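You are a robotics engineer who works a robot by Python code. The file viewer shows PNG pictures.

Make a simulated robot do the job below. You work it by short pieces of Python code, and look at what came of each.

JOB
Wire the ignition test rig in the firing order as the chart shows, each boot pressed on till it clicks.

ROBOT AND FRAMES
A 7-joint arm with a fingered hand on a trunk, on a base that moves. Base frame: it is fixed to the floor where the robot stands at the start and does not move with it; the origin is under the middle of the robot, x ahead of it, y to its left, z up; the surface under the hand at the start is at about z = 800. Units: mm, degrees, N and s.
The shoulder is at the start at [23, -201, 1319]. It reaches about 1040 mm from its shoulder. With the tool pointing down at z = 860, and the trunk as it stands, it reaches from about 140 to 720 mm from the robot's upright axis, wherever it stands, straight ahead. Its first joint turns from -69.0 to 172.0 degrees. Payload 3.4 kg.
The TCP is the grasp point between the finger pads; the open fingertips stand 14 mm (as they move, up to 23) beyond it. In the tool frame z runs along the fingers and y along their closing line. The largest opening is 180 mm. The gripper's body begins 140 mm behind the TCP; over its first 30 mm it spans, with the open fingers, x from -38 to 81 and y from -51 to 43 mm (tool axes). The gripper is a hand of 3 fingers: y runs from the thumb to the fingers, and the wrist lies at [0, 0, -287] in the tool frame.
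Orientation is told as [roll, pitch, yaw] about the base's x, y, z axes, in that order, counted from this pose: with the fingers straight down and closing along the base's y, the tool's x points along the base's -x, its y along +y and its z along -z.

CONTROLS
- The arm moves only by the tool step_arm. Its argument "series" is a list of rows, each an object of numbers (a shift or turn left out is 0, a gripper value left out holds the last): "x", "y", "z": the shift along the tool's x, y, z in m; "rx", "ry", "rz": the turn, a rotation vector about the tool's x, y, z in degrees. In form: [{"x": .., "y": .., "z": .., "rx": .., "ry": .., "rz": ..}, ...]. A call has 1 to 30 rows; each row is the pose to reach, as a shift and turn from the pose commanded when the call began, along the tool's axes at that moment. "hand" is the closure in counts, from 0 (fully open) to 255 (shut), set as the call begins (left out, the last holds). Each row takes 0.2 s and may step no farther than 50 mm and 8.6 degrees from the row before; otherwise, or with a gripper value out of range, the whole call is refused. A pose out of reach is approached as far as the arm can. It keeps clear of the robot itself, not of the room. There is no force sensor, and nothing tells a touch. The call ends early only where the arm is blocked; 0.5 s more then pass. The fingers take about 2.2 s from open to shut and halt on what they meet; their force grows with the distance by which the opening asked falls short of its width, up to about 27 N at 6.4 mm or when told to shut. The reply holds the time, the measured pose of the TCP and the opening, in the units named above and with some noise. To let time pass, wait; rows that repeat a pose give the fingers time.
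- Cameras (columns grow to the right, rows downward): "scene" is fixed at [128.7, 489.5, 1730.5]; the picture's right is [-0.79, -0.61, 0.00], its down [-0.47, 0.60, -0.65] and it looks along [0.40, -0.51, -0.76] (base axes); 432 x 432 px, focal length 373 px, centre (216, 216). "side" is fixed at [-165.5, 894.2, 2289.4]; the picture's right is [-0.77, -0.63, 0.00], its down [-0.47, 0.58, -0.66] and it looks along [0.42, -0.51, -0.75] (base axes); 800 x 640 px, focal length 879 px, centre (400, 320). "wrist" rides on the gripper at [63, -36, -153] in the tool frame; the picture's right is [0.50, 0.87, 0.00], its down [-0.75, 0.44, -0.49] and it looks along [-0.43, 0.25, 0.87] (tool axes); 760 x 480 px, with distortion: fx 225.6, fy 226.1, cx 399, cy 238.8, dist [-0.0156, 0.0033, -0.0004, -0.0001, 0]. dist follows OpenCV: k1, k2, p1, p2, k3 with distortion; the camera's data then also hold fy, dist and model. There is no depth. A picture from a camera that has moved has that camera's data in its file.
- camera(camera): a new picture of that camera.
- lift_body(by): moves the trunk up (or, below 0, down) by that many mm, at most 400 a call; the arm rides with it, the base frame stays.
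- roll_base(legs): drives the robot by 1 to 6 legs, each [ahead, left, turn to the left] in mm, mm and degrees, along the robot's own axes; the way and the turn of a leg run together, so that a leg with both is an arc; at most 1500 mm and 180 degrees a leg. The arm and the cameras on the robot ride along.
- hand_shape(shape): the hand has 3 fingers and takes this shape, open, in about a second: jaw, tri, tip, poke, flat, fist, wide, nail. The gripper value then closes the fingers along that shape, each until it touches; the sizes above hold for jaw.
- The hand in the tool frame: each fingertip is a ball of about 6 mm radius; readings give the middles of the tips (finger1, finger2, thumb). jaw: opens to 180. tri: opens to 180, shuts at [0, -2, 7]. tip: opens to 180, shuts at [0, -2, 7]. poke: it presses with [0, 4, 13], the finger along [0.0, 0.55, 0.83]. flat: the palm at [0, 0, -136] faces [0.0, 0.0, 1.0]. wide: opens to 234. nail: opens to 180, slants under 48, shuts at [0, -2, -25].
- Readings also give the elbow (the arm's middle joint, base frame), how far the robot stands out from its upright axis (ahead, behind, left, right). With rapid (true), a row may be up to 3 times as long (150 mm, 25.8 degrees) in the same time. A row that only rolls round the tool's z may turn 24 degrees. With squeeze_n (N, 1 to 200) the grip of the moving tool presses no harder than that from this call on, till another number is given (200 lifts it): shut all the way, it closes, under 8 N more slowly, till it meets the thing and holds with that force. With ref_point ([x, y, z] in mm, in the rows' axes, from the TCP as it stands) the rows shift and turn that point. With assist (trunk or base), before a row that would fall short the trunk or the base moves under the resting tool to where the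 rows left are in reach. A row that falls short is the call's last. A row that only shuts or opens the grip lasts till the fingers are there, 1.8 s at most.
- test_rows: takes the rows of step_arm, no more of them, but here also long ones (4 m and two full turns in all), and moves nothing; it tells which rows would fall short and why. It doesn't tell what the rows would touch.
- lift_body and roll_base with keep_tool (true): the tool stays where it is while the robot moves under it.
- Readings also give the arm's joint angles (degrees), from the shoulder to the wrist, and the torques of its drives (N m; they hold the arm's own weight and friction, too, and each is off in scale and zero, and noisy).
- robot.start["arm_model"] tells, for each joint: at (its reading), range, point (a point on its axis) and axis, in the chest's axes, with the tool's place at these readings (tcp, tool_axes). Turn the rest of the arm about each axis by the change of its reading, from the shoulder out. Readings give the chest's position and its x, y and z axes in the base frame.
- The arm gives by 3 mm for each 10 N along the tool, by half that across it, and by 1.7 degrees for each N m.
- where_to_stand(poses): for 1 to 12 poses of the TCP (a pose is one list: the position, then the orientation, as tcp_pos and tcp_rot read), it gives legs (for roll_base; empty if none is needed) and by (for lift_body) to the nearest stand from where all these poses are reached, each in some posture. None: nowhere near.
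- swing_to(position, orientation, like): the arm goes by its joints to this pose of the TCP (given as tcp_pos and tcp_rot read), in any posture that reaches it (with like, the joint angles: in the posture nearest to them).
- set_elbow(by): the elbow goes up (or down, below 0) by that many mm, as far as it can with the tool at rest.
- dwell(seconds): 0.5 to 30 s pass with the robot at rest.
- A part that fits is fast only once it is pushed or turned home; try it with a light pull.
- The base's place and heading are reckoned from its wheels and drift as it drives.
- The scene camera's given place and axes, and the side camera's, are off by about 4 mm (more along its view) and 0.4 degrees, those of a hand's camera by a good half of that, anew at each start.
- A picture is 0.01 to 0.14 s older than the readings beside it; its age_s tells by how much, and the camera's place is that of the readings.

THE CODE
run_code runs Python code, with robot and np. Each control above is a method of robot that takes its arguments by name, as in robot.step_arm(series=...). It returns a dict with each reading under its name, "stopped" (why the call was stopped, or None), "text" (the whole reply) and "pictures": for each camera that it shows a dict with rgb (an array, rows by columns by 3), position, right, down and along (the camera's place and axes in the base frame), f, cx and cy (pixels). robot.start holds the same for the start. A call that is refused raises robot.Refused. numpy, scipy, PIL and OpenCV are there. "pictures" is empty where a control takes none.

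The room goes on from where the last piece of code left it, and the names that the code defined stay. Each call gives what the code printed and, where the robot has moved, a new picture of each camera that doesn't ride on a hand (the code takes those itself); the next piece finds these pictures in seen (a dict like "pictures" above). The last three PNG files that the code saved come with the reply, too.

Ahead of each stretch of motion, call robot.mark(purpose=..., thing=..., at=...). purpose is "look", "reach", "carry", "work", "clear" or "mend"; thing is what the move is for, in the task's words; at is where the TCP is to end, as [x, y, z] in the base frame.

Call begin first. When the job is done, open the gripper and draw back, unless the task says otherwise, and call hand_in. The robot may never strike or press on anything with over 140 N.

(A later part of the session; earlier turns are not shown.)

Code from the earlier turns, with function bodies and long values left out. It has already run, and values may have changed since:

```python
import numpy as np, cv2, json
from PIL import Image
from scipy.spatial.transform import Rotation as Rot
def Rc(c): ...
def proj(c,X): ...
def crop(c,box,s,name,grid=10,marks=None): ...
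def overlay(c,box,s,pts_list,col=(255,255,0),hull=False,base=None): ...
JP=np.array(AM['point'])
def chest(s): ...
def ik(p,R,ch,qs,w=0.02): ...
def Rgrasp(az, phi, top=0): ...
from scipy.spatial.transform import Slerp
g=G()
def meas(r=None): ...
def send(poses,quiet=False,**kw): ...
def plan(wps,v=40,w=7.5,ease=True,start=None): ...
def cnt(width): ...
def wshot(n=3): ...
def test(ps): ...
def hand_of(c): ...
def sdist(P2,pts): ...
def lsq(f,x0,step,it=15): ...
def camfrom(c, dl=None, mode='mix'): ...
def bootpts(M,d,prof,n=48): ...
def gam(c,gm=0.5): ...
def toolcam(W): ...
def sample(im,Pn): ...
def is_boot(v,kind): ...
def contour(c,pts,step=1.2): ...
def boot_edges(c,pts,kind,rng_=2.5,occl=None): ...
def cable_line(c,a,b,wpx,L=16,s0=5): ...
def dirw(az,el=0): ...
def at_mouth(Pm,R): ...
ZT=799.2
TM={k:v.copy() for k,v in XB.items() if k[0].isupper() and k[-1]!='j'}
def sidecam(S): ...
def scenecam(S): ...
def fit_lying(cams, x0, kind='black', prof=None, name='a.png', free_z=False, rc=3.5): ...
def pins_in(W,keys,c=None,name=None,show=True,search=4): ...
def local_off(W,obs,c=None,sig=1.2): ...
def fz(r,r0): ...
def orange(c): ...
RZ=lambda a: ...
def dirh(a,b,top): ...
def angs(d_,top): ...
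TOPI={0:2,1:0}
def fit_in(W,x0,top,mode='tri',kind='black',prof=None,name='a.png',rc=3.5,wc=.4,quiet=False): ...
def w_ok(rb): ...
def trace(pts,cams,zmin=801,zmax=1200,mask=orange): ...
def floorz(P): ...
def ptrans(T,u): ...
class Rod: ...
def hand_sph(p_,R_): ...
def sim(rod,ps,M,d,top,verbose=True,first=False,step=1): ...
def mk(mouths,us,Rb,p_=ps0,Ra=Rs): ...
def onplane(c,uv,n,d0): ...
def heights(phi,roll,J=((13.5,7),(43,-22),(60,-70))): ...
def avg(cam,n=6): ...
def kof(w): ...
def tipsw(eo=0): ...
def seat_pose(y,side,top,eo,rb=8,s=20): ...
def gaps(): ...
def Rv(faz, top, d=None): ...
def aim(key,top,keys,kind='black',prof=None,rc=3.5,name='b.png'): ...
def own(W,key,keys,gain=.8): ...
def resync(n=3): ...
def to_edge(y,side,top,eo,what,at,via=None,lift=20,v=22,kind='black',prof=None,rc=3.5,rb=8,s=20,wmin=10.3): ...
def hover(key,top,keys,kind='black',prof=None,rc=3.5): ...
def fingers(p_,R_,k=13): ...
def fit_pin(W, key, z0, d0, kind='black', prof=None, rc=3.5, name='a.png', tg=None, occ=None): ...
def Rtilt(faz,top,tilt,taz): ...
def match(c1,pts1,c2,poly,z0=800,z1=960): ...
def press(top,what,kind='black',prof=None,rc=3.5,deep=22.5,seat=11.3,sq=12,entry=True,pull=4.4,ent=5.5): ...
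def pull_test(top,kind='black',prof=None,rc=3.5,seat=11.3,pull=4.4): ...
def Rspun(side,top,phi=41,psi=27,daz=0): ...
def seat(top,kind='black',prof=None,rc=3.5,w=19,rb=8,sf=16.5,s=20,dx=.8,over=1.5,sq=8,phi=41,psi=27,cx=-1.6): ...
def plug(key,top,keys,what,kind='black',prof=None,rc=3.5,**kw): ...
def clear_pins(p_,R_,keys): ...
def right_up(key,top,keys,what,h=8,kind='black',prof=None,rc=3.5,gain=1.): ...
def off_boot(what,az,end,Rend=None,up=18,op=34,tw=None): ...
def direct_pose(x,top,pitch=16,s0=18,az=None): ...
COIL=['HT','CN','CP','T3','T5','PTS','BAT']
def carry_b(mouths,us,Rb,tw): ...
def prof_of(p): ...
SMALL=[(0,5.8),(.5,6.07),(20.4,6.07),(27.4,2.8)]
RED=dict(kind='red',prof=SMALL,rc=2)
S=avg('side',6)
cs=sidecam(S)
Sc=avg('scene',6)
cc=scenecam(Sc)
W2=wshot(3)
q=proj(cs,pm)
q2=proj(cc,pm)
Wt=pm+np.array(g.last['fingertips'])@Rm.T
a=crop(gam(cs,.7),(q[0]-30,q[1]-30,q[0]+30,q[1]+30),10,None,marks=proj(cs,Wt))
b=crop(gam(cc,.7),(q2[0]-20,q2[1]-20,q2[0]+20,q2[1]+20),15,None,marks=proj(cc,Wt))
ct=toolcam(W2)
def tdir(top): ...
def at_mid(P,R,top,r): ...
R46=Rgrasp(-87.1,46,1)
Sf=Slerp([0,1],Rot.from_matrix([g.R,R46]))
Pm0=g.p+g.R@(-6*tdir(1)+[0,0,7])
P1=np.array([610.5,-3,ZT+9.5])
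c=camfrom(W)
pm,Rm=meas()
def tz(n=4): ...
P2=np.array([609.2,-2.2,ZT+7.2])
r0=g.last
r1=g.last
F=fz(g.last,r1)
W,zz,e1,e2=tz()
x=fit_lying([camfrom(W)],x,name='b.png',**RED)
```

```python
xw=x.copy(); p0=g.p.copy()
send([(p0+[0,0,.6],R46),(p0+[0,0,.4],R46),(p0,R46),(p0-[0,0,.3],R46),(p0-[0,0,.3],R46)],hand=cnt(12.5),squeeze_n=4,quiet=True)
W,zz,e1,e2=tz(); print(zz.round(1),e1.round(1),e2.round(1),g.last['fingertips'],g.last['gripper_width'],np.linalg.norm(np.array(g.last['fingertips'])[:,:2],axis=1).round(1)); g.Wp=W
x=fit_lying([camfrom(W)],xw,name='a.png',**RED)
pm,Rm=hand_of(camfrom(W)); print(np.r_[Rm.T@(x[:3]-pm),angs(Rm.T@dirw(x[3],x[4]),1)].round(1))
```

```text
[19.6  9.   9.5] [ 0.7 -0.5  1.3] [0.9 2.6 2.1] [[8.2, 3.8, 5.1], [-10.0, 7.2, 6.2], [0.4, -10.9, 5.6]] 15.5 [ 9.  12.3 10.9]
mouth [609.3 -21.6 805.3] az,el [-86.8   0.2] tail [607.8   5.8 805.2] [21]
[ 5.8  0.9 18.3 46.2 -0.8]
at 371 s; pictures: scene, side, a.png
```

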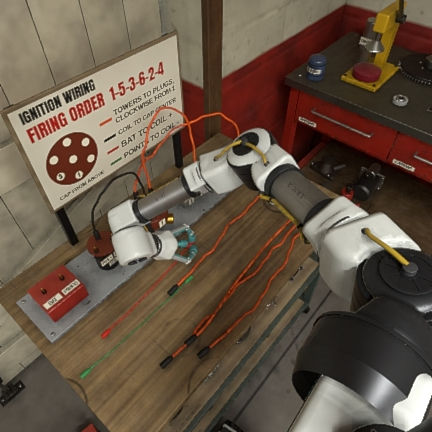

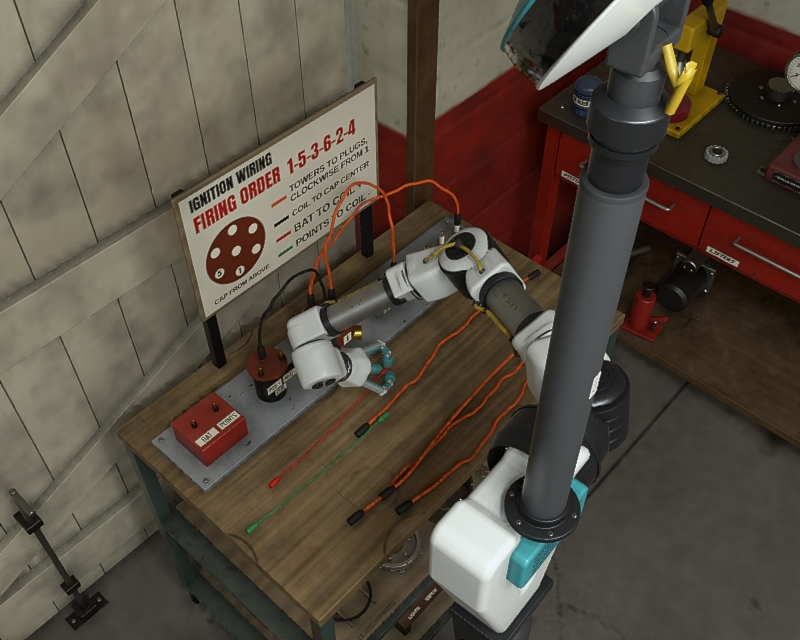

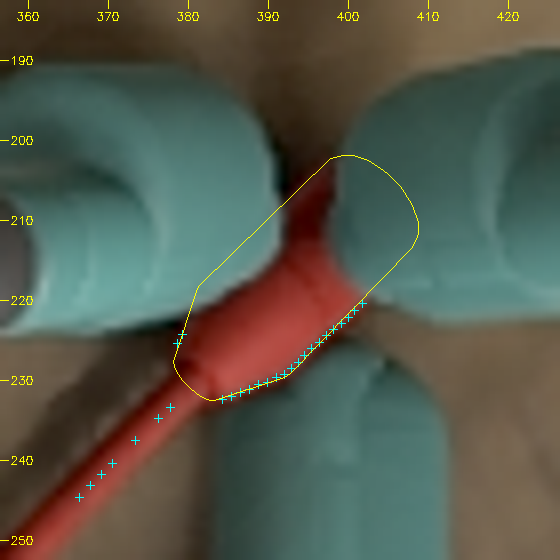

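```python
g.M=np.array([5.8,.9,18.3]); g.d=dirh(46.2,-.8,1); g.bx=np.array([5.8,.9,18.3,46.2,-.8]); g.bx0=g.bx.copy()
robot.mark(purpose="carry",thing="red wire's boot to coil +",at=[740,222,960])
p0=g.p.copy()
send([(p0+[0,dy,z],Rgrasp(-87.1,ph,1)) for dy,z,ph in ((0,2,46),(0,6,46),(2,15,48),(6,28,53),(12,40,58))],quiet=True)
W=wshot(3); print(g.last['fingertips'],g.last['gripper_width'],g.last['t']); g.W1=W
def cmpim(Ws,box=(360,190,425,255),s=8,name='a.png',bx=None):
    ims=[]
    for w_ in Ws:
        ct=toolcam(w_); ims.append(overlay(ct,box,s,[bootpts(g.M,g.d,SMALL)],hull=True,base=crop(gam(ct,.7),box,s,None)))
    Image.fromarray(np.hstack(ims)).save(name)
cmpim([g.Wp,W])
```

```text
[[5.8, 4.2, 4.5], [-11.0, 7.4, 6.3], [-0.1, -10.7, 7.0]] 13.9 372.8
at 373 s; pictures: scene, side, a.png
```

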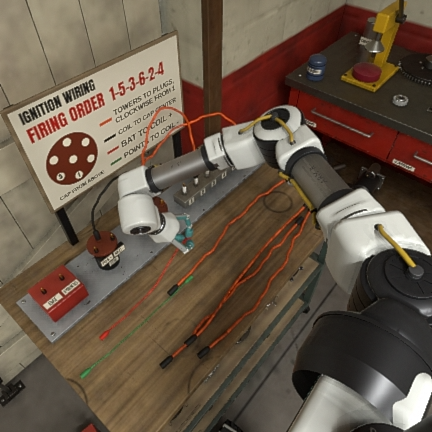

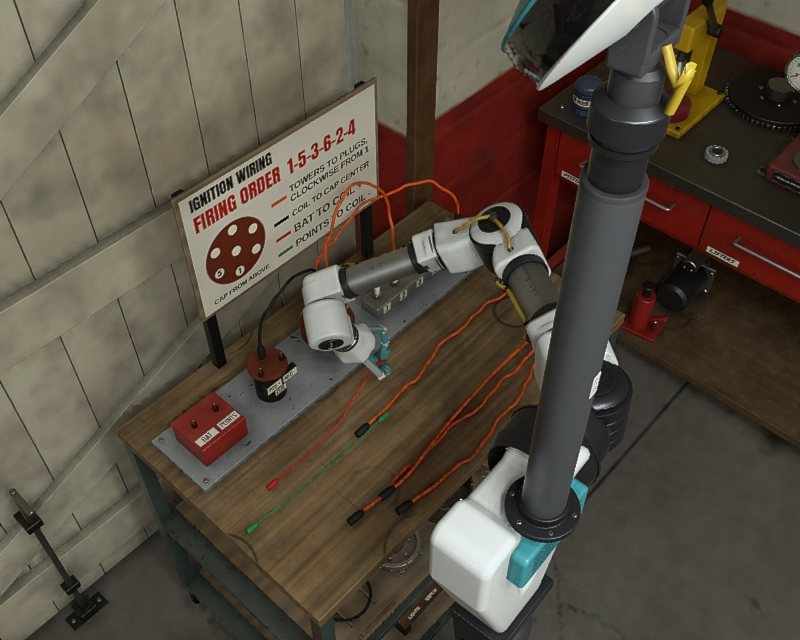

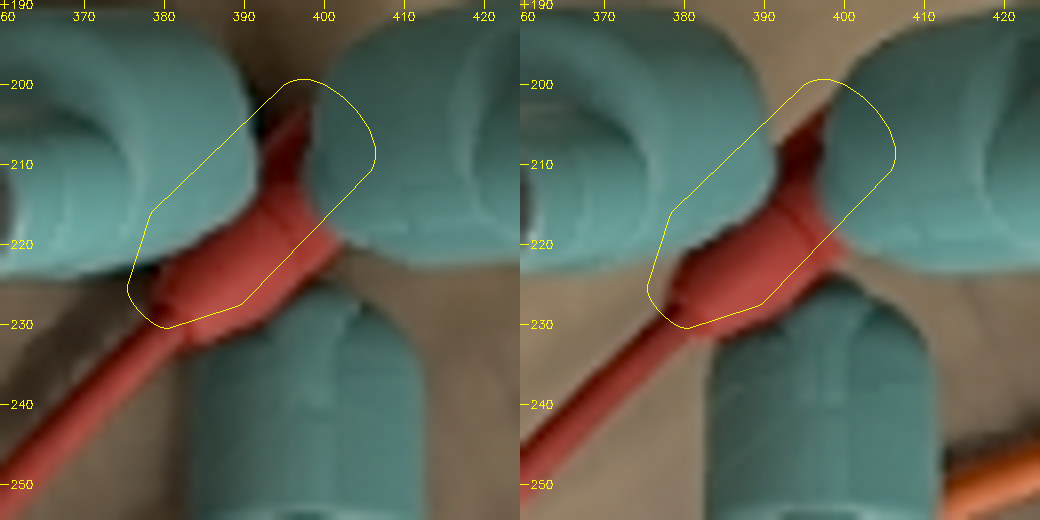

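```python
def w2t(W,x,top):
    c=camfrom(W); ct=toolcam(W); A=Rc(ct)@Rc(c).T
    return np.r_[A@(x[:3]-np.array(c['position']))+np.array(ct['position']),angs(A@dirw(x[3],x[4]),top)]
b0=w2t(g.Wp,x,1); print('at pinch',b0.round(2)); g.b0=b0
def fit_p(W,x0,top,kind='red',prof=None,rc=2,name='a.png',tips=None,sig=(1.,1.5,.7,8,4),quiet=False,wc=.15):
    # pinched boot: prior x0; shifts along the boot, across it in the pitch plane, sideways; pitch and yaw about the pinch point
    prof=prof or SMALL; L=prof[-1][0]; c=toolcam(W); tp=np.array(tips if tips is not None else g.last['fingertips']); it_=TOPI[top]; lo=[i for i in range(3) if i!=it_]
    d0=dirh(x0[3],x0[4],top); s0=-(tp[lo].mean(0)-x0[:3])@d0; P0=x0[:3]-d0*s0; la=RZ(120*top)@np.array([1.,0,0]); up=np.cross(d0,la); up*=np.sign(up@tdir(top))
    def md(v): d=dirh(x0[3]+v[3],x0[4]+v[4],top); return P0+up*v[1]+la*v[2]+d*(s0+v[0]),d
    v=np.zeros(5)
    for rg in (3,2.2,1.5):
        M,d=md(v); a=proj(c,M-d*L); b=proj(c,M-d*(L+15)); u=(b-a)/np.linalg.norm(b-a)
        Ee=boot_edges(c,bootpts(M,d,prof),kind,rg,lambda e,t:(t and e[1]<224) or ((e-a)@u>-1.5 and abs((e-a)@[u[1],-u[0]])<rc*1.7)).reshape(-1,2); Cl=cable_line(c,a,b,2*rc*225.6/np.linalg.norm(M-d*(L+8)-c['position']),L=8,s0=3)
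        def f(v):
            M,d=md(v); a=proj(c,M-d*L); b=proj(c,M-d*(L+15)); u=(b-a)/np.linalg.norm(b-a); n=np.array([-u[1],u[0]])
            r=sdist(proj(c,bootpts(M,d,prof)),Ee) if len(Ee) else np.zeros(0); r=np.sign(r)*np.sqrt(np.log1p((r/.5)**2))*.5
            return np.r_[r,(Cl-a)@n*wc,v/np.array(sig)*.3]
        v,r_=lsq(f,v,np.array([.1,.1,.1,.3,.3]),10)
    M,d=md(v); g.M,g.d=M,d; g.bx=np.r_[M,x0[3]+v[3],x0[4]+v[4]]; g.ne=len(Ee); g.rms=np.sqrt(np.mean(r_**2)); rv=(tp-M)-np.outer((tp-M)@d,d)
    if not quiet: print('M',M.round(2),'pitch,yaw',g.bx[3:].round(1),'v',v.round(1),'n',len(Ee),len(Cl),'rms',g.rms.round(2),'s',(-(tp-M)@d).round(1),'dist',np.linalg.norm(rv,axis=1).round(1),'tips over axis',(rv@up).round(1))
    box=(360,190,425,255); im=overlay(c,box,8,[bootpts(M,d,prof)],hull=True,base=crop(gam(c,.7),box,8,None,marks=np.vstack([Ee,Cl]),grid=0))
    if name: Image.fromarray(im).save(name)
    return im
i1=fit_p(g.Wp,b0,1,tips=[[8.2, 3.8, 5.1], [-10.0, 7.2, 6.2], [0.4, -10.9, 5.6]]); i2=fit_p(g.W1,b0,1)
Image.fromarray(np.hstack([i1,i2])).save('a.png')
print(g.last['joint angles'])
for faz in (120,135,150,165,180):
    Rb=Rv(faz,1); pe=at_mouth(TM['CP']+[0,0,10],Rb)[0]; ch=chest(g.last); 
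    for q7 in (-120,120):
        qs=np.array(g.last['joint angles']); qs[6]=q7
        q,e=ik(pe,Rb,ch,qs); print(faz,pe.round(),np.round(q),round(e,1),clear_pins(pe,Rb,['HT','CN']),round(np.linalg.norm(pe-Rb[:,2]*287-(ch[0]+ch[1]@JP[1]))))
```

```text
at pinch [ 4.46  3.96 19.88 46.28 -0.46]
M [ 5.62  4.13 18.85] pitch,yaw [51.6 -2. ] v [ 0.2 -0.2  0.   5.3 -1.5] n 22 4 rms 0.16 s [ 6.9 17.6 17.3] dist [12.2 10.2 11.4] tips over axis [12.   2.5  2.9]
M [ 5.58  3.94 19.28] pitch,yaw [52.3 -1.2] v [ 0.4 -0.8 -0.3  6.  -0.8] n 24 4 rms 0.21 s [ 8.8 18.2 17. ] dist [11.9 11.2 10.4] tips over axis [11.8  2.6  2.2]
[85.8, 42.2, -112.3, 82.8, -115.5, 85.6, 14.3]
120 [737. 228. 949.] [  96.    5. -127.   70. -116.   88. -170.] 0.0 (20.7, 'f2', 'HT') 612
120 [737. 228. 949.] [  71.   15.  -82.   76. -158.  109.  170.] 0.0 (20.7, 'f2', 'HT') 612
135 [735. 226. 949.] [ 101.   10. -130.   84. -123.   80. -170.] 0.0 (22.3, 'th', 'HT') 556
135 [735. 226. 949.] [  77.   22.  -93.   88. -152.   99.  170.] 0.0 (22.3, 'th', 'HT') 556
150 [734. 224. 949.] [ 106.   14. -136.   96. -132.   70. -170.] 0.0 (17.5, 'th', 'HT') 509
150 [734. 224. 949.] [  83.   30. -102.   99. -151.   87.  167.] 0.0 (17.5, 'th', 'HT') 509
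165 [733. 221. 949.] [ 110.   18. -142.  104. -144.   60. -170.] 0.0 (12.5, 'th', 'HT') 476
165 [733. 221. 949.] [  82.   39. -101.  106. -155.   75.  157.] 0.0 (12.5, 'th', 'HT') 476
180 [733. 218. 949.] [ 112.   25. -145.  110. -160.   51. -170.] 11.0 (7.5, 'th', 'HT') 464
180 [733. 218. 949.] [  81.   48.  -99.  109. -156.   57.  143.] 0.0 (7.5, 'th', 'HT') 464
at 373 s; pictures: a.png
```

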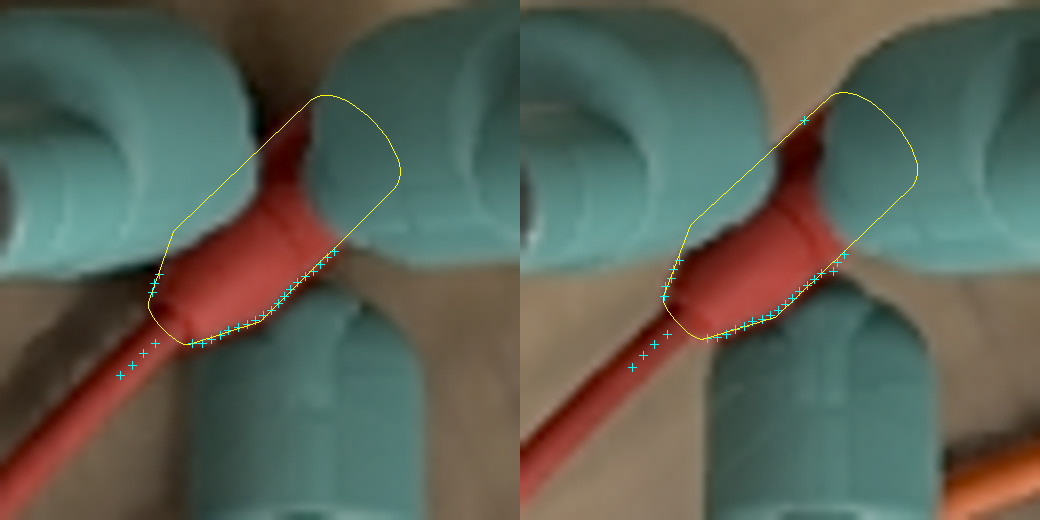

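```python
fit_p(g.Wp,b0,1,tips=[[8.2, 3.8, 5.1], [-10.0, 7.2, 6.2], [0.4, -10.9, 5.6]],quiet=True,name=None); g.bias=g.bx-b0
def fit_pb(W,top,name='a.png',**kw):
    im=fit_p(W,g.b0,top,name=name,**kw); g.bx=g.bx-g.bias; g.M=g.bx[:3]; g.d=dirh(g.bx[3],g.bx[4],top); print(' ->',g.bx.round(1),'w',g.last['gripper_width'],g.last['fingertips']); return im
fit_pb(g.W1,1)
Rb=Rv(163,1); print('mouth now',(g.p+g.R@g.M).round())
for tw in (150,-210):
    wps=carry_b([(611,35,915),(640,125,975),(705,203,978),TM['CP']+[0,-1.5,30]],[.14,.5,.88,1],Rb,tw); ps=plan(wps,36,7.8)
    q=np.array(g.last['joint angles']); ch=chest(g.last)
    for p_,R_ in ps: q,e=ik(p_,R_,ch,q)
    print(tw,len(ps),q.round(),e)
wps=carry_b([(611,35,915),(640,125,975),(705,203,978),TM['CP']+[0,-1.5,30]],[.14,.5,.88,1],Rb,150); ps=plan(wps,36,7.8)
for p_,R_ in ps[::2]: print((p_+R_@g.M).round(),'d',(R_@g.d).round(2),'wrist',(p_-R_[:,2]*287).round())
test(ps);
```

```text
M [ 5.58  3.94 19.28] pitch,yaw [52.3 -1.2] v [ 0.4 -0.8 -0.3  6.  -0.8] n 24 4 rms 0.21 s [ 8.8 18.2 17. ] dist [11.9 11.2 10.4] tips over axis [11.8  2.6  2.2]
 -> [ 4.4  3.8 20.3 46.9  0.3] w 13.9 [[5.8, 4.2, 4.5], [-11.0, 7.4, 6.3], [-0.1, -10.7, 7.0]]
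mouth now [609.  -7. 841.]
150 19 [  76.   39.  -87.  104. -149.   82.  146.] 0.00025044122981469176
-210 33 [ 116.   13. -145.  103. -132.   55. -170.] 13.987229031391209
[609.   2. 859.] d [ 0.01 -0.98 -0.2 ] wrist [ 596.  167. 1118.]
[611.  36. 916.] d [-0.1  -0.96 -0.25] wrist [ 573.  194. 1176.]
[616.  67. 944.] d [-0.2  -0.91 -0.36] wrist [ 555.  211. 1209.]
[626.  96. 965.] d [-0.27 -0.83 -0.48] wrist [ 540.  229. 1228.]
[639. 123. 975.] d [-0.3  -0.74 -0.6 ] wrist [ 526.  251. 1231.]
[653. 150. 976.] d [-0.3  -0.59 -0.75] wrist [ 519.  259. 1230.]
[672. 175. 977.] d [-0.25 -0.43 -0.87] wrist [ 514.  270. 1223.]
[695. 197. 978.] d [-0.17 -0.26 -0.95] wrist [ 514.  281. 1211.]
[727. 213. 965.] d [-0.05 -0.08 -1.  ] wrist [ 525.  284. 1185.]
[744. 218. 952.] d [-0.  0. -1.] wrist [ 533.  284. 1166.]
every row is in reach
fingertips at the last pose, as now bent (base frame): [[732.0, 221.0, 963.0], [746.0, 229.0, 971.0], [739.0, 209.0, 971.0]]
at 373 s; pictures: scene, side, a.png
```

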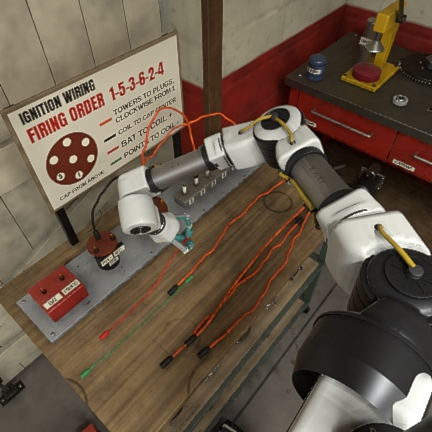

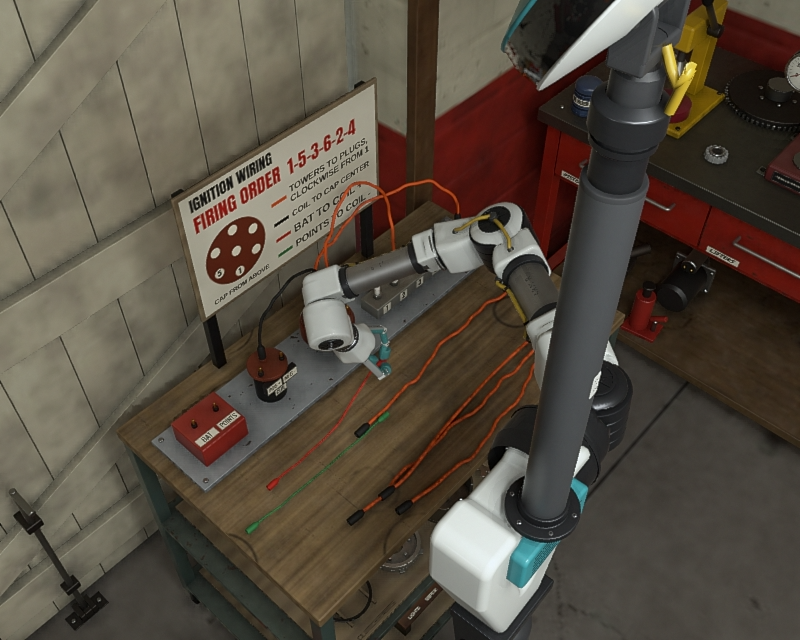

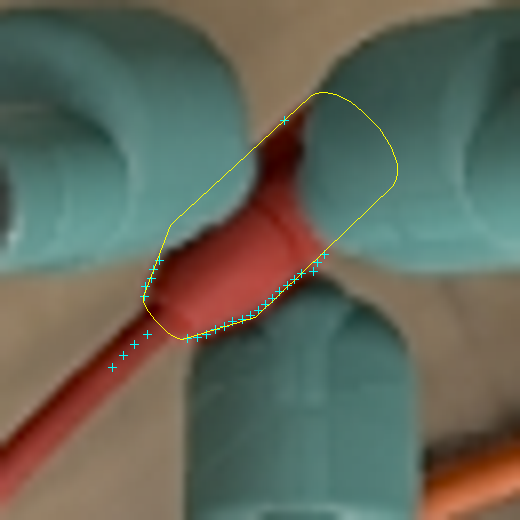

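```python
send(ps,quiet=False)
W=wshot(3); g.W=W; im=fit_pb(W,1,name=None); c=camfrom(W); obs,ims=pins_in(W,[k for k in COIL if k not in g.done],c)
a_=crop(gam(W,.8),(250,70,550,330),2,None,grid=0,marks=proj(c,[TM[k] for k in COIL])); Image.fromarray(np.hstack([a_,im])).save('a.png')
if ims: Image.fromarray(np.hstack(ims)).save('b.png')
```

```text
t 377.0 pos [733.  219.3 971.8] err [-0.3 -0.9  1.6] rot [0.1 0.1 0.2] w 13.7 stop None
  q [76.1, 38.9, -86.8, 104.1, -149.2, 82.1, 146.1] tau [23.76, 1.47, 9.71, 2.94, 0.03, -0.25, 0.04] elbow [388.7, -40.2, 1246.4] tips [[7.5, 3.5, 5.1], [-11.7, 7.2, 6.7], [-0.2, -11.4, 6.3]] chest [69.4, 378.9, 1321.8]
M [ 6.06  1.25 20.44] pitch,yaw [44.  -8.7] v [ 0.6  0.4 -0.5 -2.3 -8.2] n 25 4 rms 0.21 s [ 9.5 20.4 16.9] dist [12.4 11.1 10.6] tips over axis [12.3  0.5  1.4]
 -> [ 4.9  1.1 21.5 38.6 -7.1] w 13.7 [[7.5, 3.5, 5.1], [-11.7, 7.2, 6.7], [-0.2, -11.4, 6.3]]
  CN [-0.65 -2.21] 0.9 -0.07;  CP [-0.81 -1.51] 0.67 -0.26;  T3 [ 0.17 -1.96] 0.9 0.42;
at 377 s; pictures: scene, side, a.png, b.png
```

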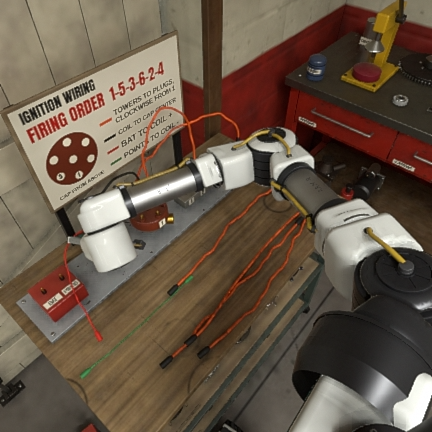

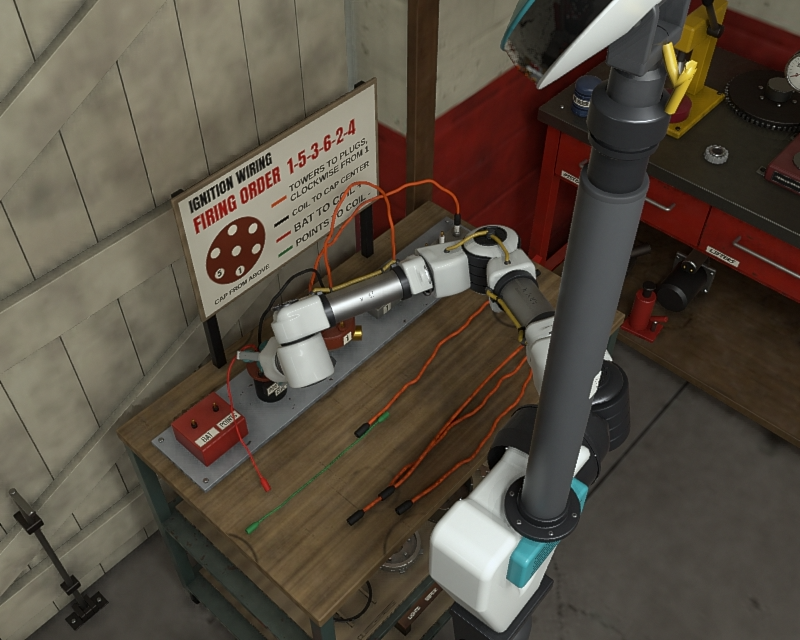

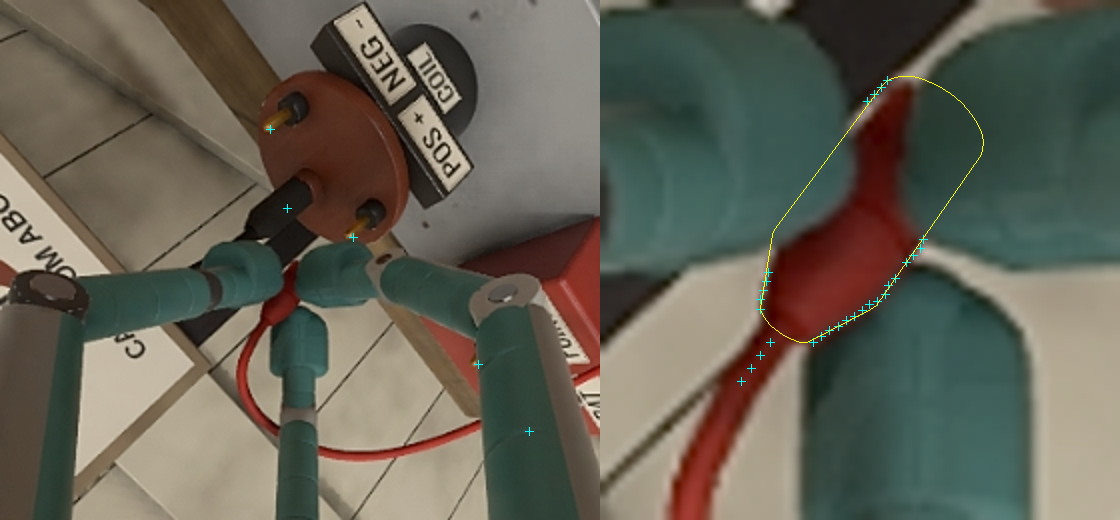

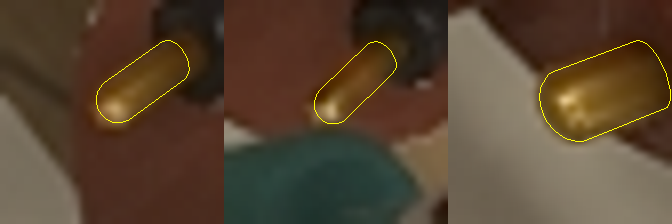

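```python
W=wshot(8); g.W=W
ct=toolcam(W)
def ringpts(M,d,s,r,c,n=60):
    P=bootpts(M,d,[(s,r)],n); C=M-d*s; vis=((P-C)*(np.array(c['position'])-P)).sum(1)>0; return P[vis]
x2=fit_lying([camfrom(g.Wo2)],[608.8,-19.3,805.3,-87.5,0],name=None,**RED); b2=w2t(g.Wo2,x2,1); print(b2)
c2=toolcam(g.Wo2); M2,d2=b2[:3],dirh(b2[3],b2[4],1)
box=(372,192,412,240)
a=overlay(c2,box,14,[ringpts(M2,d2,13.3,6.07,c2),ringpts(M2,d2,27.4,2.8,c2)],base=crop(gam(c2,.6),box,14,None))
b=crop(gam(ct,.55),box,14,None)
Image.fromarray(np.hstack([a,b])).save('a.png')
```

```text
mouth [608.7 -19.3 805.3] az,el [-87.5  -0.7] tail [607.6   8.1 805.7] [61]
[ 2.40142328  3.20842381 19.78628382 45.40493238  0.27432078]
at 377 s; pictures: a.png
```

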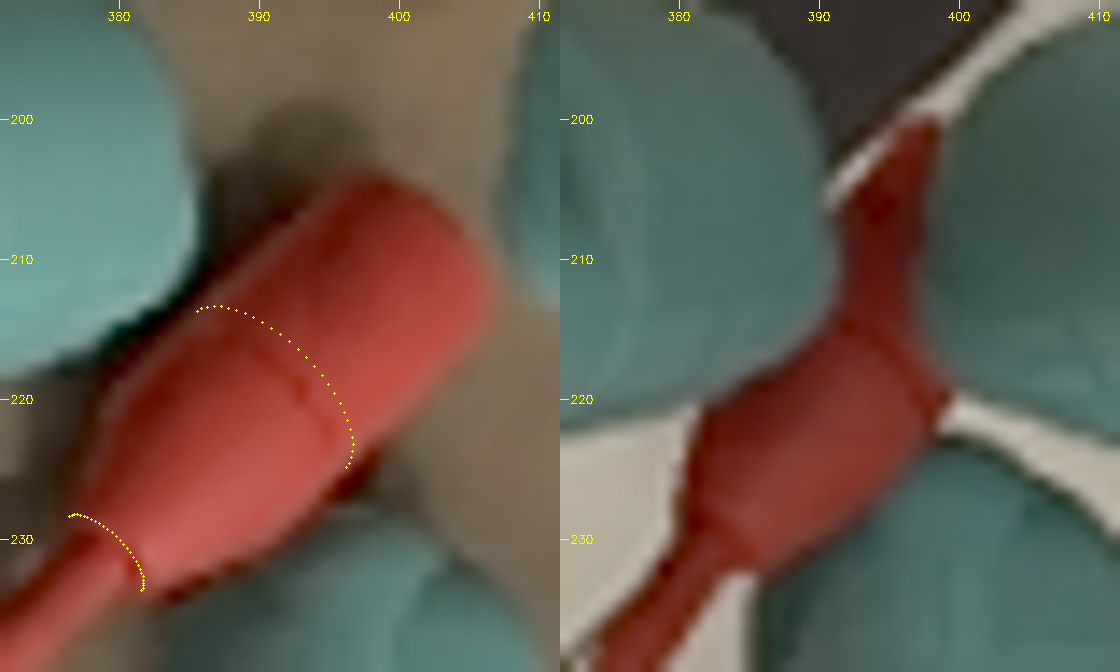

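```python
from scipy.ndimage import gaussian_filter1d
def ridge(c,M,d,s,r,kind,rg=2.2,n=48,amin=.35):
    im=c['rgb'].astype(np.float32); P=bootpts(M,d,[(s,r)],n); C=M-d*s; V=np.array(c['position'])-P; cs_=((P-C)*V).sum(1)/r/np.linalg.norm(V,axis=1); out=[]
    for p in P[cs_>amin*cs_.max()]:
        q=proj(c,p); u=proj(c,p+d)-q; u/=np.linalg.norm(u); t=np.arange(-rg-2.5,rg+2.51,.1); v=sample(im,q+t[:,None]*u)
        if is_boot(v[np.abs(t)<rg+.3],kind).mean()<.999: continue
        y=np.log(v[:,0 if kind=='red' else 1]+v.sum(1)*.3+5); k2=gaussian_filter1d(y,6,order=2,mode='nearest')*100; ok=np.abs(t)<=rg; k=np.argmax(np.where(ok,k2,-9))
        if abs(t[k])<rg-.15 and k2[k]>.02: out.append(q+u*t[k])
    return np.array(out).reshape(-1,2)
def ringres(c,M,d,s,r,Q):
    if not len(Q): return np.zeros(0)
    P=ringpts(M,d,s,r,c,200); q=proj(c,P); u=proj(c,M-d*s+d)-proj(c,M-d*s); u/=np.linalg.norm(u); n=np.array([-u[1],u[0]]); a,b=q@n,q@u; o=np.argsort(a)
    return Q@u-np.interp(Q@n,a[o],b[o])
for Wk in (g.Wo,g.Wo2,g.Wo3):
    xx=fit_lying([camfrom(Wk)],[608.8,-19.6,805.3,-87.5,0],name=None,**RED); bb=w2t(Wk,xx,1); ck=toolcam(Wk); Mk,dk=bb[:3],dirh(bb[3],bb[4],1)
    for s_,r_ in ((15.3,6.07),(27.4,2.3)):
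        Q=ridge(ck,Mk,dk,s_,r_,'red'); rr=ringres(ck,Mk,dk,s_,r_,Q); print(s_,len(Q),np.round(np.median(rr),2) if len(Q) else None,np.round(rr,1))
```

```text
mouth [608.8 -20.  805.3] az,el [-87.4  -0.6] tail [607.5   7.3 805.6] [60]
15.3 15 0.5 [1.8 1.  1.  0.6 0.5 0.4 0.3 0.4 0.4 0.5 0.6 0.5 0.5 0.8 1.2]
27.4 15 -0.4 [-1.4 -1.4 -1.4 -1.1 -0.9 -1.4 -0.3 -0.2 -0.2 -0.3 -0.4 -0.5 -0.4 -0.3  0. ]
mouth [608.8 -19.3 805.3] az,el [-87.5  -0.7] tail [607.5   8.1 805.7] [62]
15.3 18 0.4 [-0.7 -1.1 -1.6  1.5  0.   0.3  0.5  0.4  0.2  0.4  0.6  0.2  0.3  0.5  0.6  0.4  0.5  0.7]
27.4 18 -0.65 [-1.5 -1.5 -1.5 -1.4 -1.2 -1.3 -1.7 -1.5 -0.8 -0.5  0.   0.1  0.  -0.1 -0.1 -0.1 -0.1 -0.2]
mouth [608.7 -19.6 805.5] az,el [-87.4  -0.4] tail [607.5   7.7 805.7] [62]
15.3 16 0.45 [-0.7 -1.2 -1.8  0.3  0.6  0.5  0.4  0.5  0.4  0.5  0.4  0.6  0.7  0.7  0.4  0.5]
27.4 14 -0.15 [-1.9 -2.  -0.6 -0.4 -0.2 -0.3 -0.2 -0.1  0.1  0.2  0.2  0.2  0.2  0.2]
at 377 s; pictures: none, as the robot has not moved
```

```python
def fit_s(W,x0,top,kind='red',prof=None,rc=2,name='a.png',mode='pinch',up0=None,tips=None,quiet=False,wt=.5):
    prof=prof or SMALL; L=prof[-1][0]; c=toolcam(W); tp=np.array(tips if tips is not None else g.last['fingertips']); it_=TOPI[top]; lo=[i for i in range(3) if i!=it_]; x=np.array(x0,float); la=RZ(120*top)@np.array([1.,0,0])
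    rob=lambda r,k:np.sign(r)*np.sqrt(np.log1p((r/k)**2))*k
    for rg in (3,2,1.4):
        M,d=x[:3],dirh(x[3],x[4],top); a=proj(c,M-d*L); b=proj(c,M-d*(L+15)); u=(b-a)/np.linalg.norm(b-a)
        Ee=boot_edges(c,bootpts(M,d,prof),kind,rg,lambda e,t:(t and e[1]<224) or ((e-a)@u>-1.5 and abs((e-a)@[u[1],-u[0]])<rc*1.7)).reshape(-1,2)
        Q1=ridge(c,M,d,14.9,6.07,kind,min(rg,2.2)); Q2=ridge(c,M,d,27.5,2.3,kind,min(rg,1.6),n=24,amin=.6); Cl=cable_line(c,a,b,2*rc*225.6/np.linalg.norm(M-d*(L+8)-c['position']),L=6,s0=3)
        wE=np.where(Ee[:,1]<216,1.6,1.) if len(Ee) else 1
        def f(x):
            M,d=x[:3],dirh(x[3],x[4],top); a=proj(c,M-d*L); b=proj(c,M-d*(L+15)); u=(b-a)/np.linalg.norm(b-a); n=np.array([-u[1],u[0]])
            r=sdist(proj(c,bootpts(M,d,prof)),Ee)*wE if len(Ee) else np.zeros(0); rv=(tp-M)-np.outer((tp-M)@d,d); ds=np.linalg.norm(rv,axis=1); up=np.cross(d,la); up*=np.sign(up@tdir(top))/np.linalg.norm(up)
            ex=[(ds[lo[0]]-ds[lo[1]])*wt,((rv[lo]@up).mean()-up0)*.4 if mode=='pinch' else (ds[it_]-ds[lo].mean())*wt]
            return np.r_[rob(r,.5),rob(ringres(c,M,d,14.9,6.07,Q1),.4)*.7,rob(ringres(c,M,d,27.5,2.3,Q2),.4)*.6,(Cl-a)@n*.15,ex,(x[3:]-x0[3:])*.015,(x[:3]-x0[:3])*.03]
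        x,r_=lsq(f,x,np.array([.1,.1,.1,.3,.3]),10)
    J=np.array([(f(x+e*.05)-f(x-e*.05))/.1 for e in np.eye(5)]).T; sd=np.sqrt(np.diag(np.linalg.inv(J.T@J)))*.35
    M,d=x[:3],dirh(x[3],x[4],top); rv=(tp-M)-np.outer((tp-M)@d,d); up=np.cross(d,la); up*=np.sign(up@tdir(top))/np.linalg.norm(up)
    g.bx,g.M,g.d=x,M,d; g.ne=len(Ee); g.rms=np.sqrt(np.mean(r_**2)); g.s=-(tp-M)@d
    if not quiet: print('M',M.round(2),'p,y',x[3:].round(1),'sd',sd.round(1),'n',len(Ee),len(Q1),len(Q2),'rms',g.rms.round(2),'s',g.s.round(1),'dist',np.linalg.norm(rv,axis=1).round(1),'up',(rv@up).round(1))
    box=(372,192,416,240); base=crop(gam(c,.6),box,11,None,marks=np.vstack([Ee,Q1,Q2,Cl]),grid=0); im=overlay(c,box,11,[bootpts(M,d,prof)],hull=True,base=base); im=overlay(c,box,11,[ringpts(M,d,14.9,6.07,c)],base=im)
    if name: Image.fromarray(im).save(name)
    return im
i1=fit_s(g.Wp,b0,1,up0=2.6,tips=[[8.2, 3.8, 5.1], [-10.0, 7.2, 6.2], [0.4, -10.9, 5.6]])
i2=fit_s(g.W1,b0,1,up0=2.6,tips=[[5.8, 4.2, 4.5], [-11.0, 7.4, 6.3], [-0.1, -10.7, 7.0]])
for u0 in (1,4): fit_s(W,np.array([6.06,1.25,20.44,44,-8.7]),1,up0=u0)
i3=fit_s(W,np.array([6.06,1.25,20.44,44,-8.7]),1,up0=2.6)
Image.fromarray(np.hstack([i1,i2,i3])).save('a.png')
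c=camfrom(W); obs,ims=pins_in(W,[k for k in COIL if k not in g.done],c); print(local_off(W,obs,c,sig=2))
```

```text
M [ 5.41  3.67 18.78] p,y [48.2 -1.7] sd [1.  0.2 0.8 3.1 1.5] n 24 12 6 rms 0.19 s [ 7.2 17.3 17.1] dist [11.9 10.4 10.8] up [11.9  1.7  2.1]
M [ 5.24  4.11 19.87] p,y [51.8 -0.8] sd [1.  0.3 1.  3.5 1.8] n 22 11 6 rms 0.21 s [ 9.1 18.3 17.3] dist [12.4 11.1 10.7] up [12.4  3.   2.7]
M [ 6.83  1.31 19.8 ] p,y [ 48.  -10.2] sd [0.6 0.1 0.6 2.  0.9] n 23 11 4 rms 0.2 s [ 8.7 20.8 16.7] dist [12.  10.9 10.7] up [12.   1.   1.7]
M [ 6.32  1.43 20.97] p,y [ 47.8 -10.4] sd [0.8 0.1 0.8 2.8 1.2] n 22 10 5 rms 0.2 s [ 9.2 21.2 17.1] dist [13.1 10.5 11.5] up [13.1  2.   2.8]
M [ 7.13  1.32 19.96] p,y [ 49.9 -11.2] sd [0.5 0.1 0.7 1.9 0.8] n 22 11 5 rms 0.18 s [ 8.7 21.2 16.7] dist [12.3 10.7 11.1] up [12.3  1.5  2.3]
  CN [-0.6  -2.28] 0.93 -0.06;  CP [-0.52 -1.17] 0.67 -0.5;  T3 [ 0.18 -1.98] 0.88 0.44;
[-0.11789172 -1.44501446 -0.88679401]
at 377 s; pictures: a.png
```

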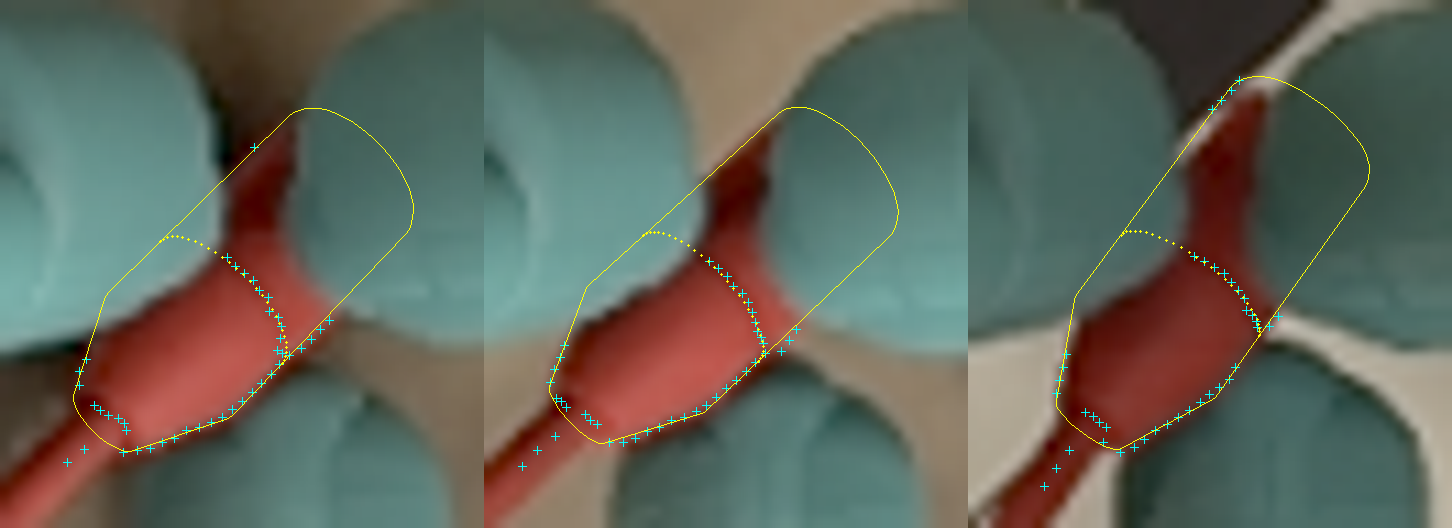

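```python
if 'boot_edges0' not in globals(): boot_edges0=boot_edges
def boot_edges(c,pts,kind,rng_=2.5,occl=None):
    if kind not in('red','green'): return boot_edges0(c,pts,kind,rng_,occl)
    im=c['rgb'].astype(np.float32); Pn,Nn=contour(c,pts); t=np.arange(-rng_-2,rng_+2.01,.25); V=sample(im,Pn[:,None]+t[None,:,None]*Nn[:,None]); out=[]
    for p,n,v in zip(Pn,Nn,V):
        y=v[:,0]-v[:,1] if kind=='red' else v[:,1]-(v[:,0]*.4+v[:,2]*.6); gc=y[:-4]-y[4:]; tt=t[2:-2]; ok=np.abs(tt)<=rng_; k=np.argmax(gc*ok)
        if gc[k]<4 or abs(tt[k])>=rng_-.1: continue
        gr=np.linalg.norm(v[4:]-v[:-4],axis=1); near=np.abs(tt-tt[k])<.8; k2=np.argmax(gr*near)
        if gr[k2]>2*gc[k] and 0<k2<len(gr)-1 and gr[k2]>=gr[k2-1] and gr[k2]>=gr[k2+1]: k,gc=k2,gr; hw=2
        else: hw=4
        vi=sample(im,(p+n*(tt[k]-1.6))[None])[0]; vo=sample(im,(p+n*(tt[k]+1.6))[None])[0]
        if not is_boot(vi,kind) or is_boot(vo,kind): continue
        sl=slice(max(k-hw,0),k+hw+1); w=np.clip(gc[sl]-gc[k]*.6,0,None); e=p+n*(w@tt[sl]/w.sum()); teal=(vo[1]>vo[0]+4) and (vo[2]>vo[0])
        if occl is not None and occl(e,teal): continue
        out.append(e)
    return np.array(out)
for Wk in (g.Wo2,):
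    xx=fit_lying([camfrom(Wk)],[608.8,-19.6,805.3,-87.5,0],name='b.png',**RED); bb=w2t(Wk,xx,1); print(bb.round(2)); ck=toolcam(Wk)
    E=boot_edges(ck,bootpts(bb[:3],dirh(bb[3],bb[4],1),SMALL),'red',1.5); print('mean resid',sdist(proj(ck,bootpts(bb[:3],dirh(bb[3],bb[4],1),SMALL)),E).round(1))
i1=fit_s(g.Wp,b0,1,up0=2.6,tips=[[8.2, 3.8, 5.1], [-10.0, 7.2, 6.2], [0.4, -10.9, 5.6]])
i2=fit_s(g.W1,b0,1,up0=2.6,tips=[[5.8, 4.2, 4.5], [-11.0, 7.4, 6.3], [-0.1, -10.7, 7.0]])
for u0 in (1,4): fit_s(W,np.array([6.06,1.25,20.44,44,-8.7]),1,up0=u0)
i3=fit_s(W,np.array([6.06,1.25,20.44,44,-8.7]),1,up0=2.6)
Image.fromarray(np.hstack([i1,i2,i3])).save('a.png')
```

```text
mouth [608.5 -19.4 804.9] az,el [-87.5  -0.9] tail [607.4   8.  805.4] [61]
[ 2.15  3.32 20.16 45.23  0.3 ]
mean resid [ 0.1  0.1  0.2 -0.1 -0.1 -0.1 -0.1 -0.1 -0.2 -0.1 -0.1 -0.1  0.1  0.  -0.  -0.2 -0.2 -0.1  0.1  0.1  0.2  0.5  0.3  0.3 -0.   0.2 -0.1 -0.1  1.2  0.9  0.5
  0.4  0.6  0.3  0.4 -0.3  0.1 -0.5 -0.6 -1.  -0.7 -1.  -0.6 -0.8 -0.8 -0.5 -0.3 -0.2 -0.2  0.   0.  -0.1 -0.3 -0.1  0.2  0.3  0.6 -0.2  0.   0.3  0.2  0.1
  0.   0.1 -0.1 -0.2 -0.1  0.1]
M [ 5.79  4.06 18.35] p,y [50.2 -1.7] sd [1.2 0.3 1.  3.9 1.9] n 23 12 6 rms 0.18 s [ 6.9 17.4 17.2] dist [11.5 10.2 10.9] up [11.4  1.6  2. ]
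M [ 5.63  3.87 19.54] p,y [52.6 -2.2] sd [1.1 0.2 1.1 4.  1.8] n 22 11 7 rms 0.22 s [ 8.9 18.5 17. ] dist [12.1 11.  10.7] up [12.1  2.8  2.5]
M [ 6.14  1.41 20.36] p,y [45.9 -9.3] sd [0.5 0.2 0.6 1.8 0.8] n 23 10 5 rms 0.21 s [ 9.1 20.5 16.8] dist [12.5 10.8 10.9] up [12.5  1.1  1.8]
M [ 5.55  1.36 21.65] p,y [44.9 -9.8] sd [0.5 0.1 0.6 1.7 0.7] n 25 10 5 rms 0.24 s [ 9.8 21.1 17.2] dist [13.7 10.4 11.6] up [13.6  2.   2.8]
M [ 5.78  1.3  21.13] p,y [45.  -9.7] sd [0.5 0.1 0.6 1.6 0.7] n 25 11 4 rms 0.21 s [ 9.5 20.9 17. ] dist [13.2 10.6 11.3] up [13.2  1.6  2.3]
at 377 s; pictures: b.png, a.png
```

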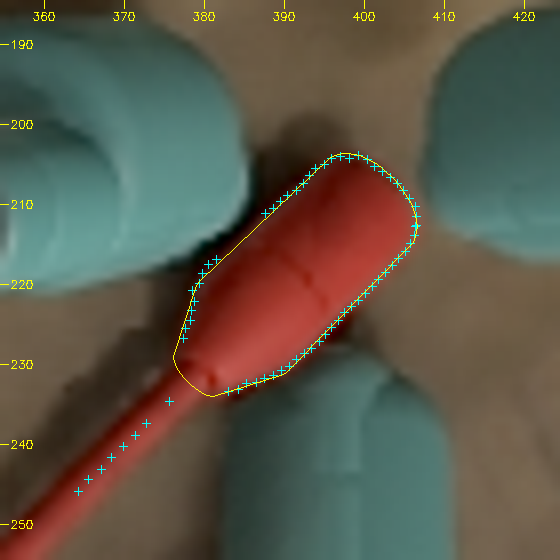

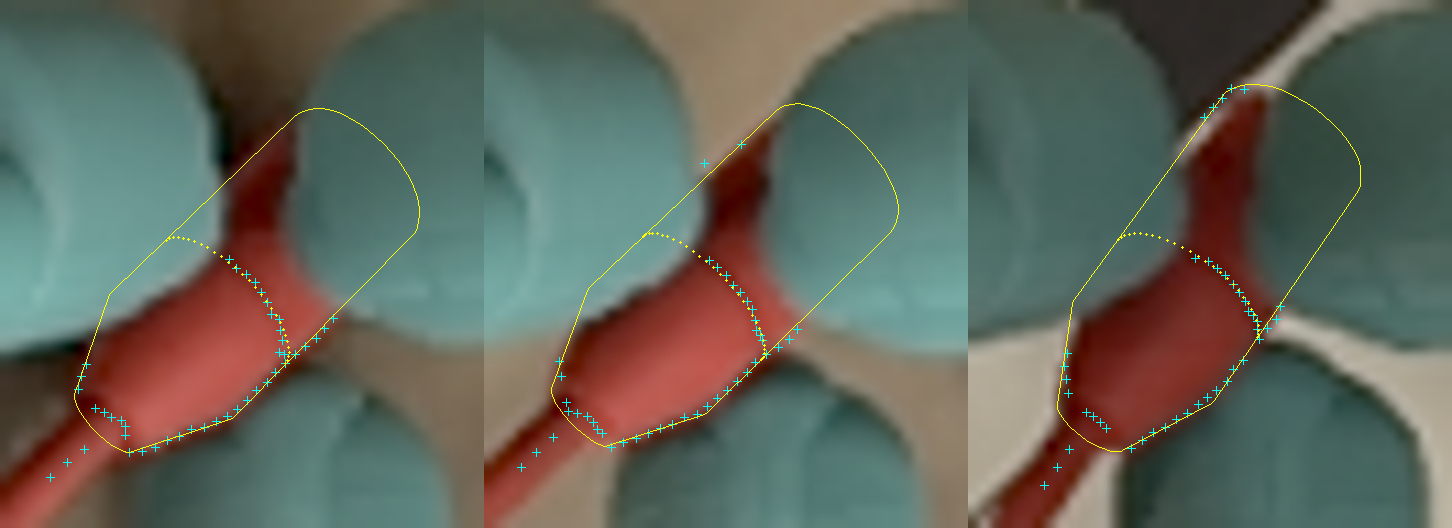

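```python
if 'fit_in0' not in globals(): fit_in0=fit_in
def fit_in(W,x0,top,mode='tri',kind='black',prof=None,name='a.png',rc=3.5,wc=.4,quiet=False):
    if kind in('red','green'): return fit_s(W,x0,top,kind,prof,rc,name,mode=g.mode,up0=g.up0,quiet=quiet)
    return fit_in0(W,x0,top,mode,kind,prof,name,rc,wc,quiet)
g.mode='pinch'; g.up0=2.
g.bx=np.array([6.0,1.55,20.8,45,-9.]); g.M=g.bx[:3].copy(); g.d=dirh(45,-9,1)
c=camfrom(W); obs,ims=pins_in(W,['CN','CP','T3','T5'],c); obs['CN']=obs['CN']+[-.3,.4]; obs['CP']=obs['CP']+[-.6,-.1]
off=local_off(W,obs,c,sig=2); print(off,{k:(obs[k]-proj(c,TM[k]+off)).round(2) for k in obs}); g.off=off
g.tgt=TM['CP']+off; g.mo=(W['tp']+W['cp'])/2+W['tR']@g.M; print(g.mo-g.tgt, W['tR']@g.d, c['position'])
t=right_up('CP',1,COIL,"red wire's boot on coil +",8,**RED); print('tilt',t,g.last['joint angles'],g.last['gripper_width'])
crop(gam(g.W2,.8),(300,110,500,300),4,'a.png',grid=0,marks=proj(camfrom(g.W2),[g.tgt,TM['CN']+g.tgt-TM['CP']]));
```

```text
CN [-0.6  -2.28] 0.93 -0.06;  CP [-0.52 -1.17] 0.67 -0.5;  T3 [ 0.18 -1.98] 0.88 0.44;
[ 0.11632641 -1.55910763 -0.63463452] {'CN': array([-0.09, -0.07]), 'CP': array([-0.34,  0.48]), 'T3': array([ 0.87, -0.35])}
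[-0.93671842 -2.96499438 30.90051372] [-0.01729932 -0.16291314 -0.98648874] [ 586.10108873  202.81741043 1047.94831623]
spin 0 clear (11.9, 'th', 'HT')
M [ 8.79  0.95 18.27] p,y [ 54.8 -14.3] sd [0.9 0.5 1.  3.2 2. ] n 20 10 7 rms 0.22 s [ 7.9 18.7 16.2] dist [10.9 10.6 10.7] up [10.9  2.2  1.7]
  CN [-1.84 -1.91] 0.94 0.05;  T3 [-0.61 -2.11] 0.74 0.56;  T5 [-1.07 -1.57] 0.79 0.79;
tgt off [ 1.14 -2.06 -1.16] mouth-target [-4.8  -0.05  8.24] axis [-0.186 -0.044 -0.981]
gaps [ 73. 202.  85.]
tilt 11.039172808538988 [71.9, 42.9, -84.4, 104.6, -149.6, 73.0, 150.1] 13.6
at 378 s; pictures: scene, side, b.png, a.png
```

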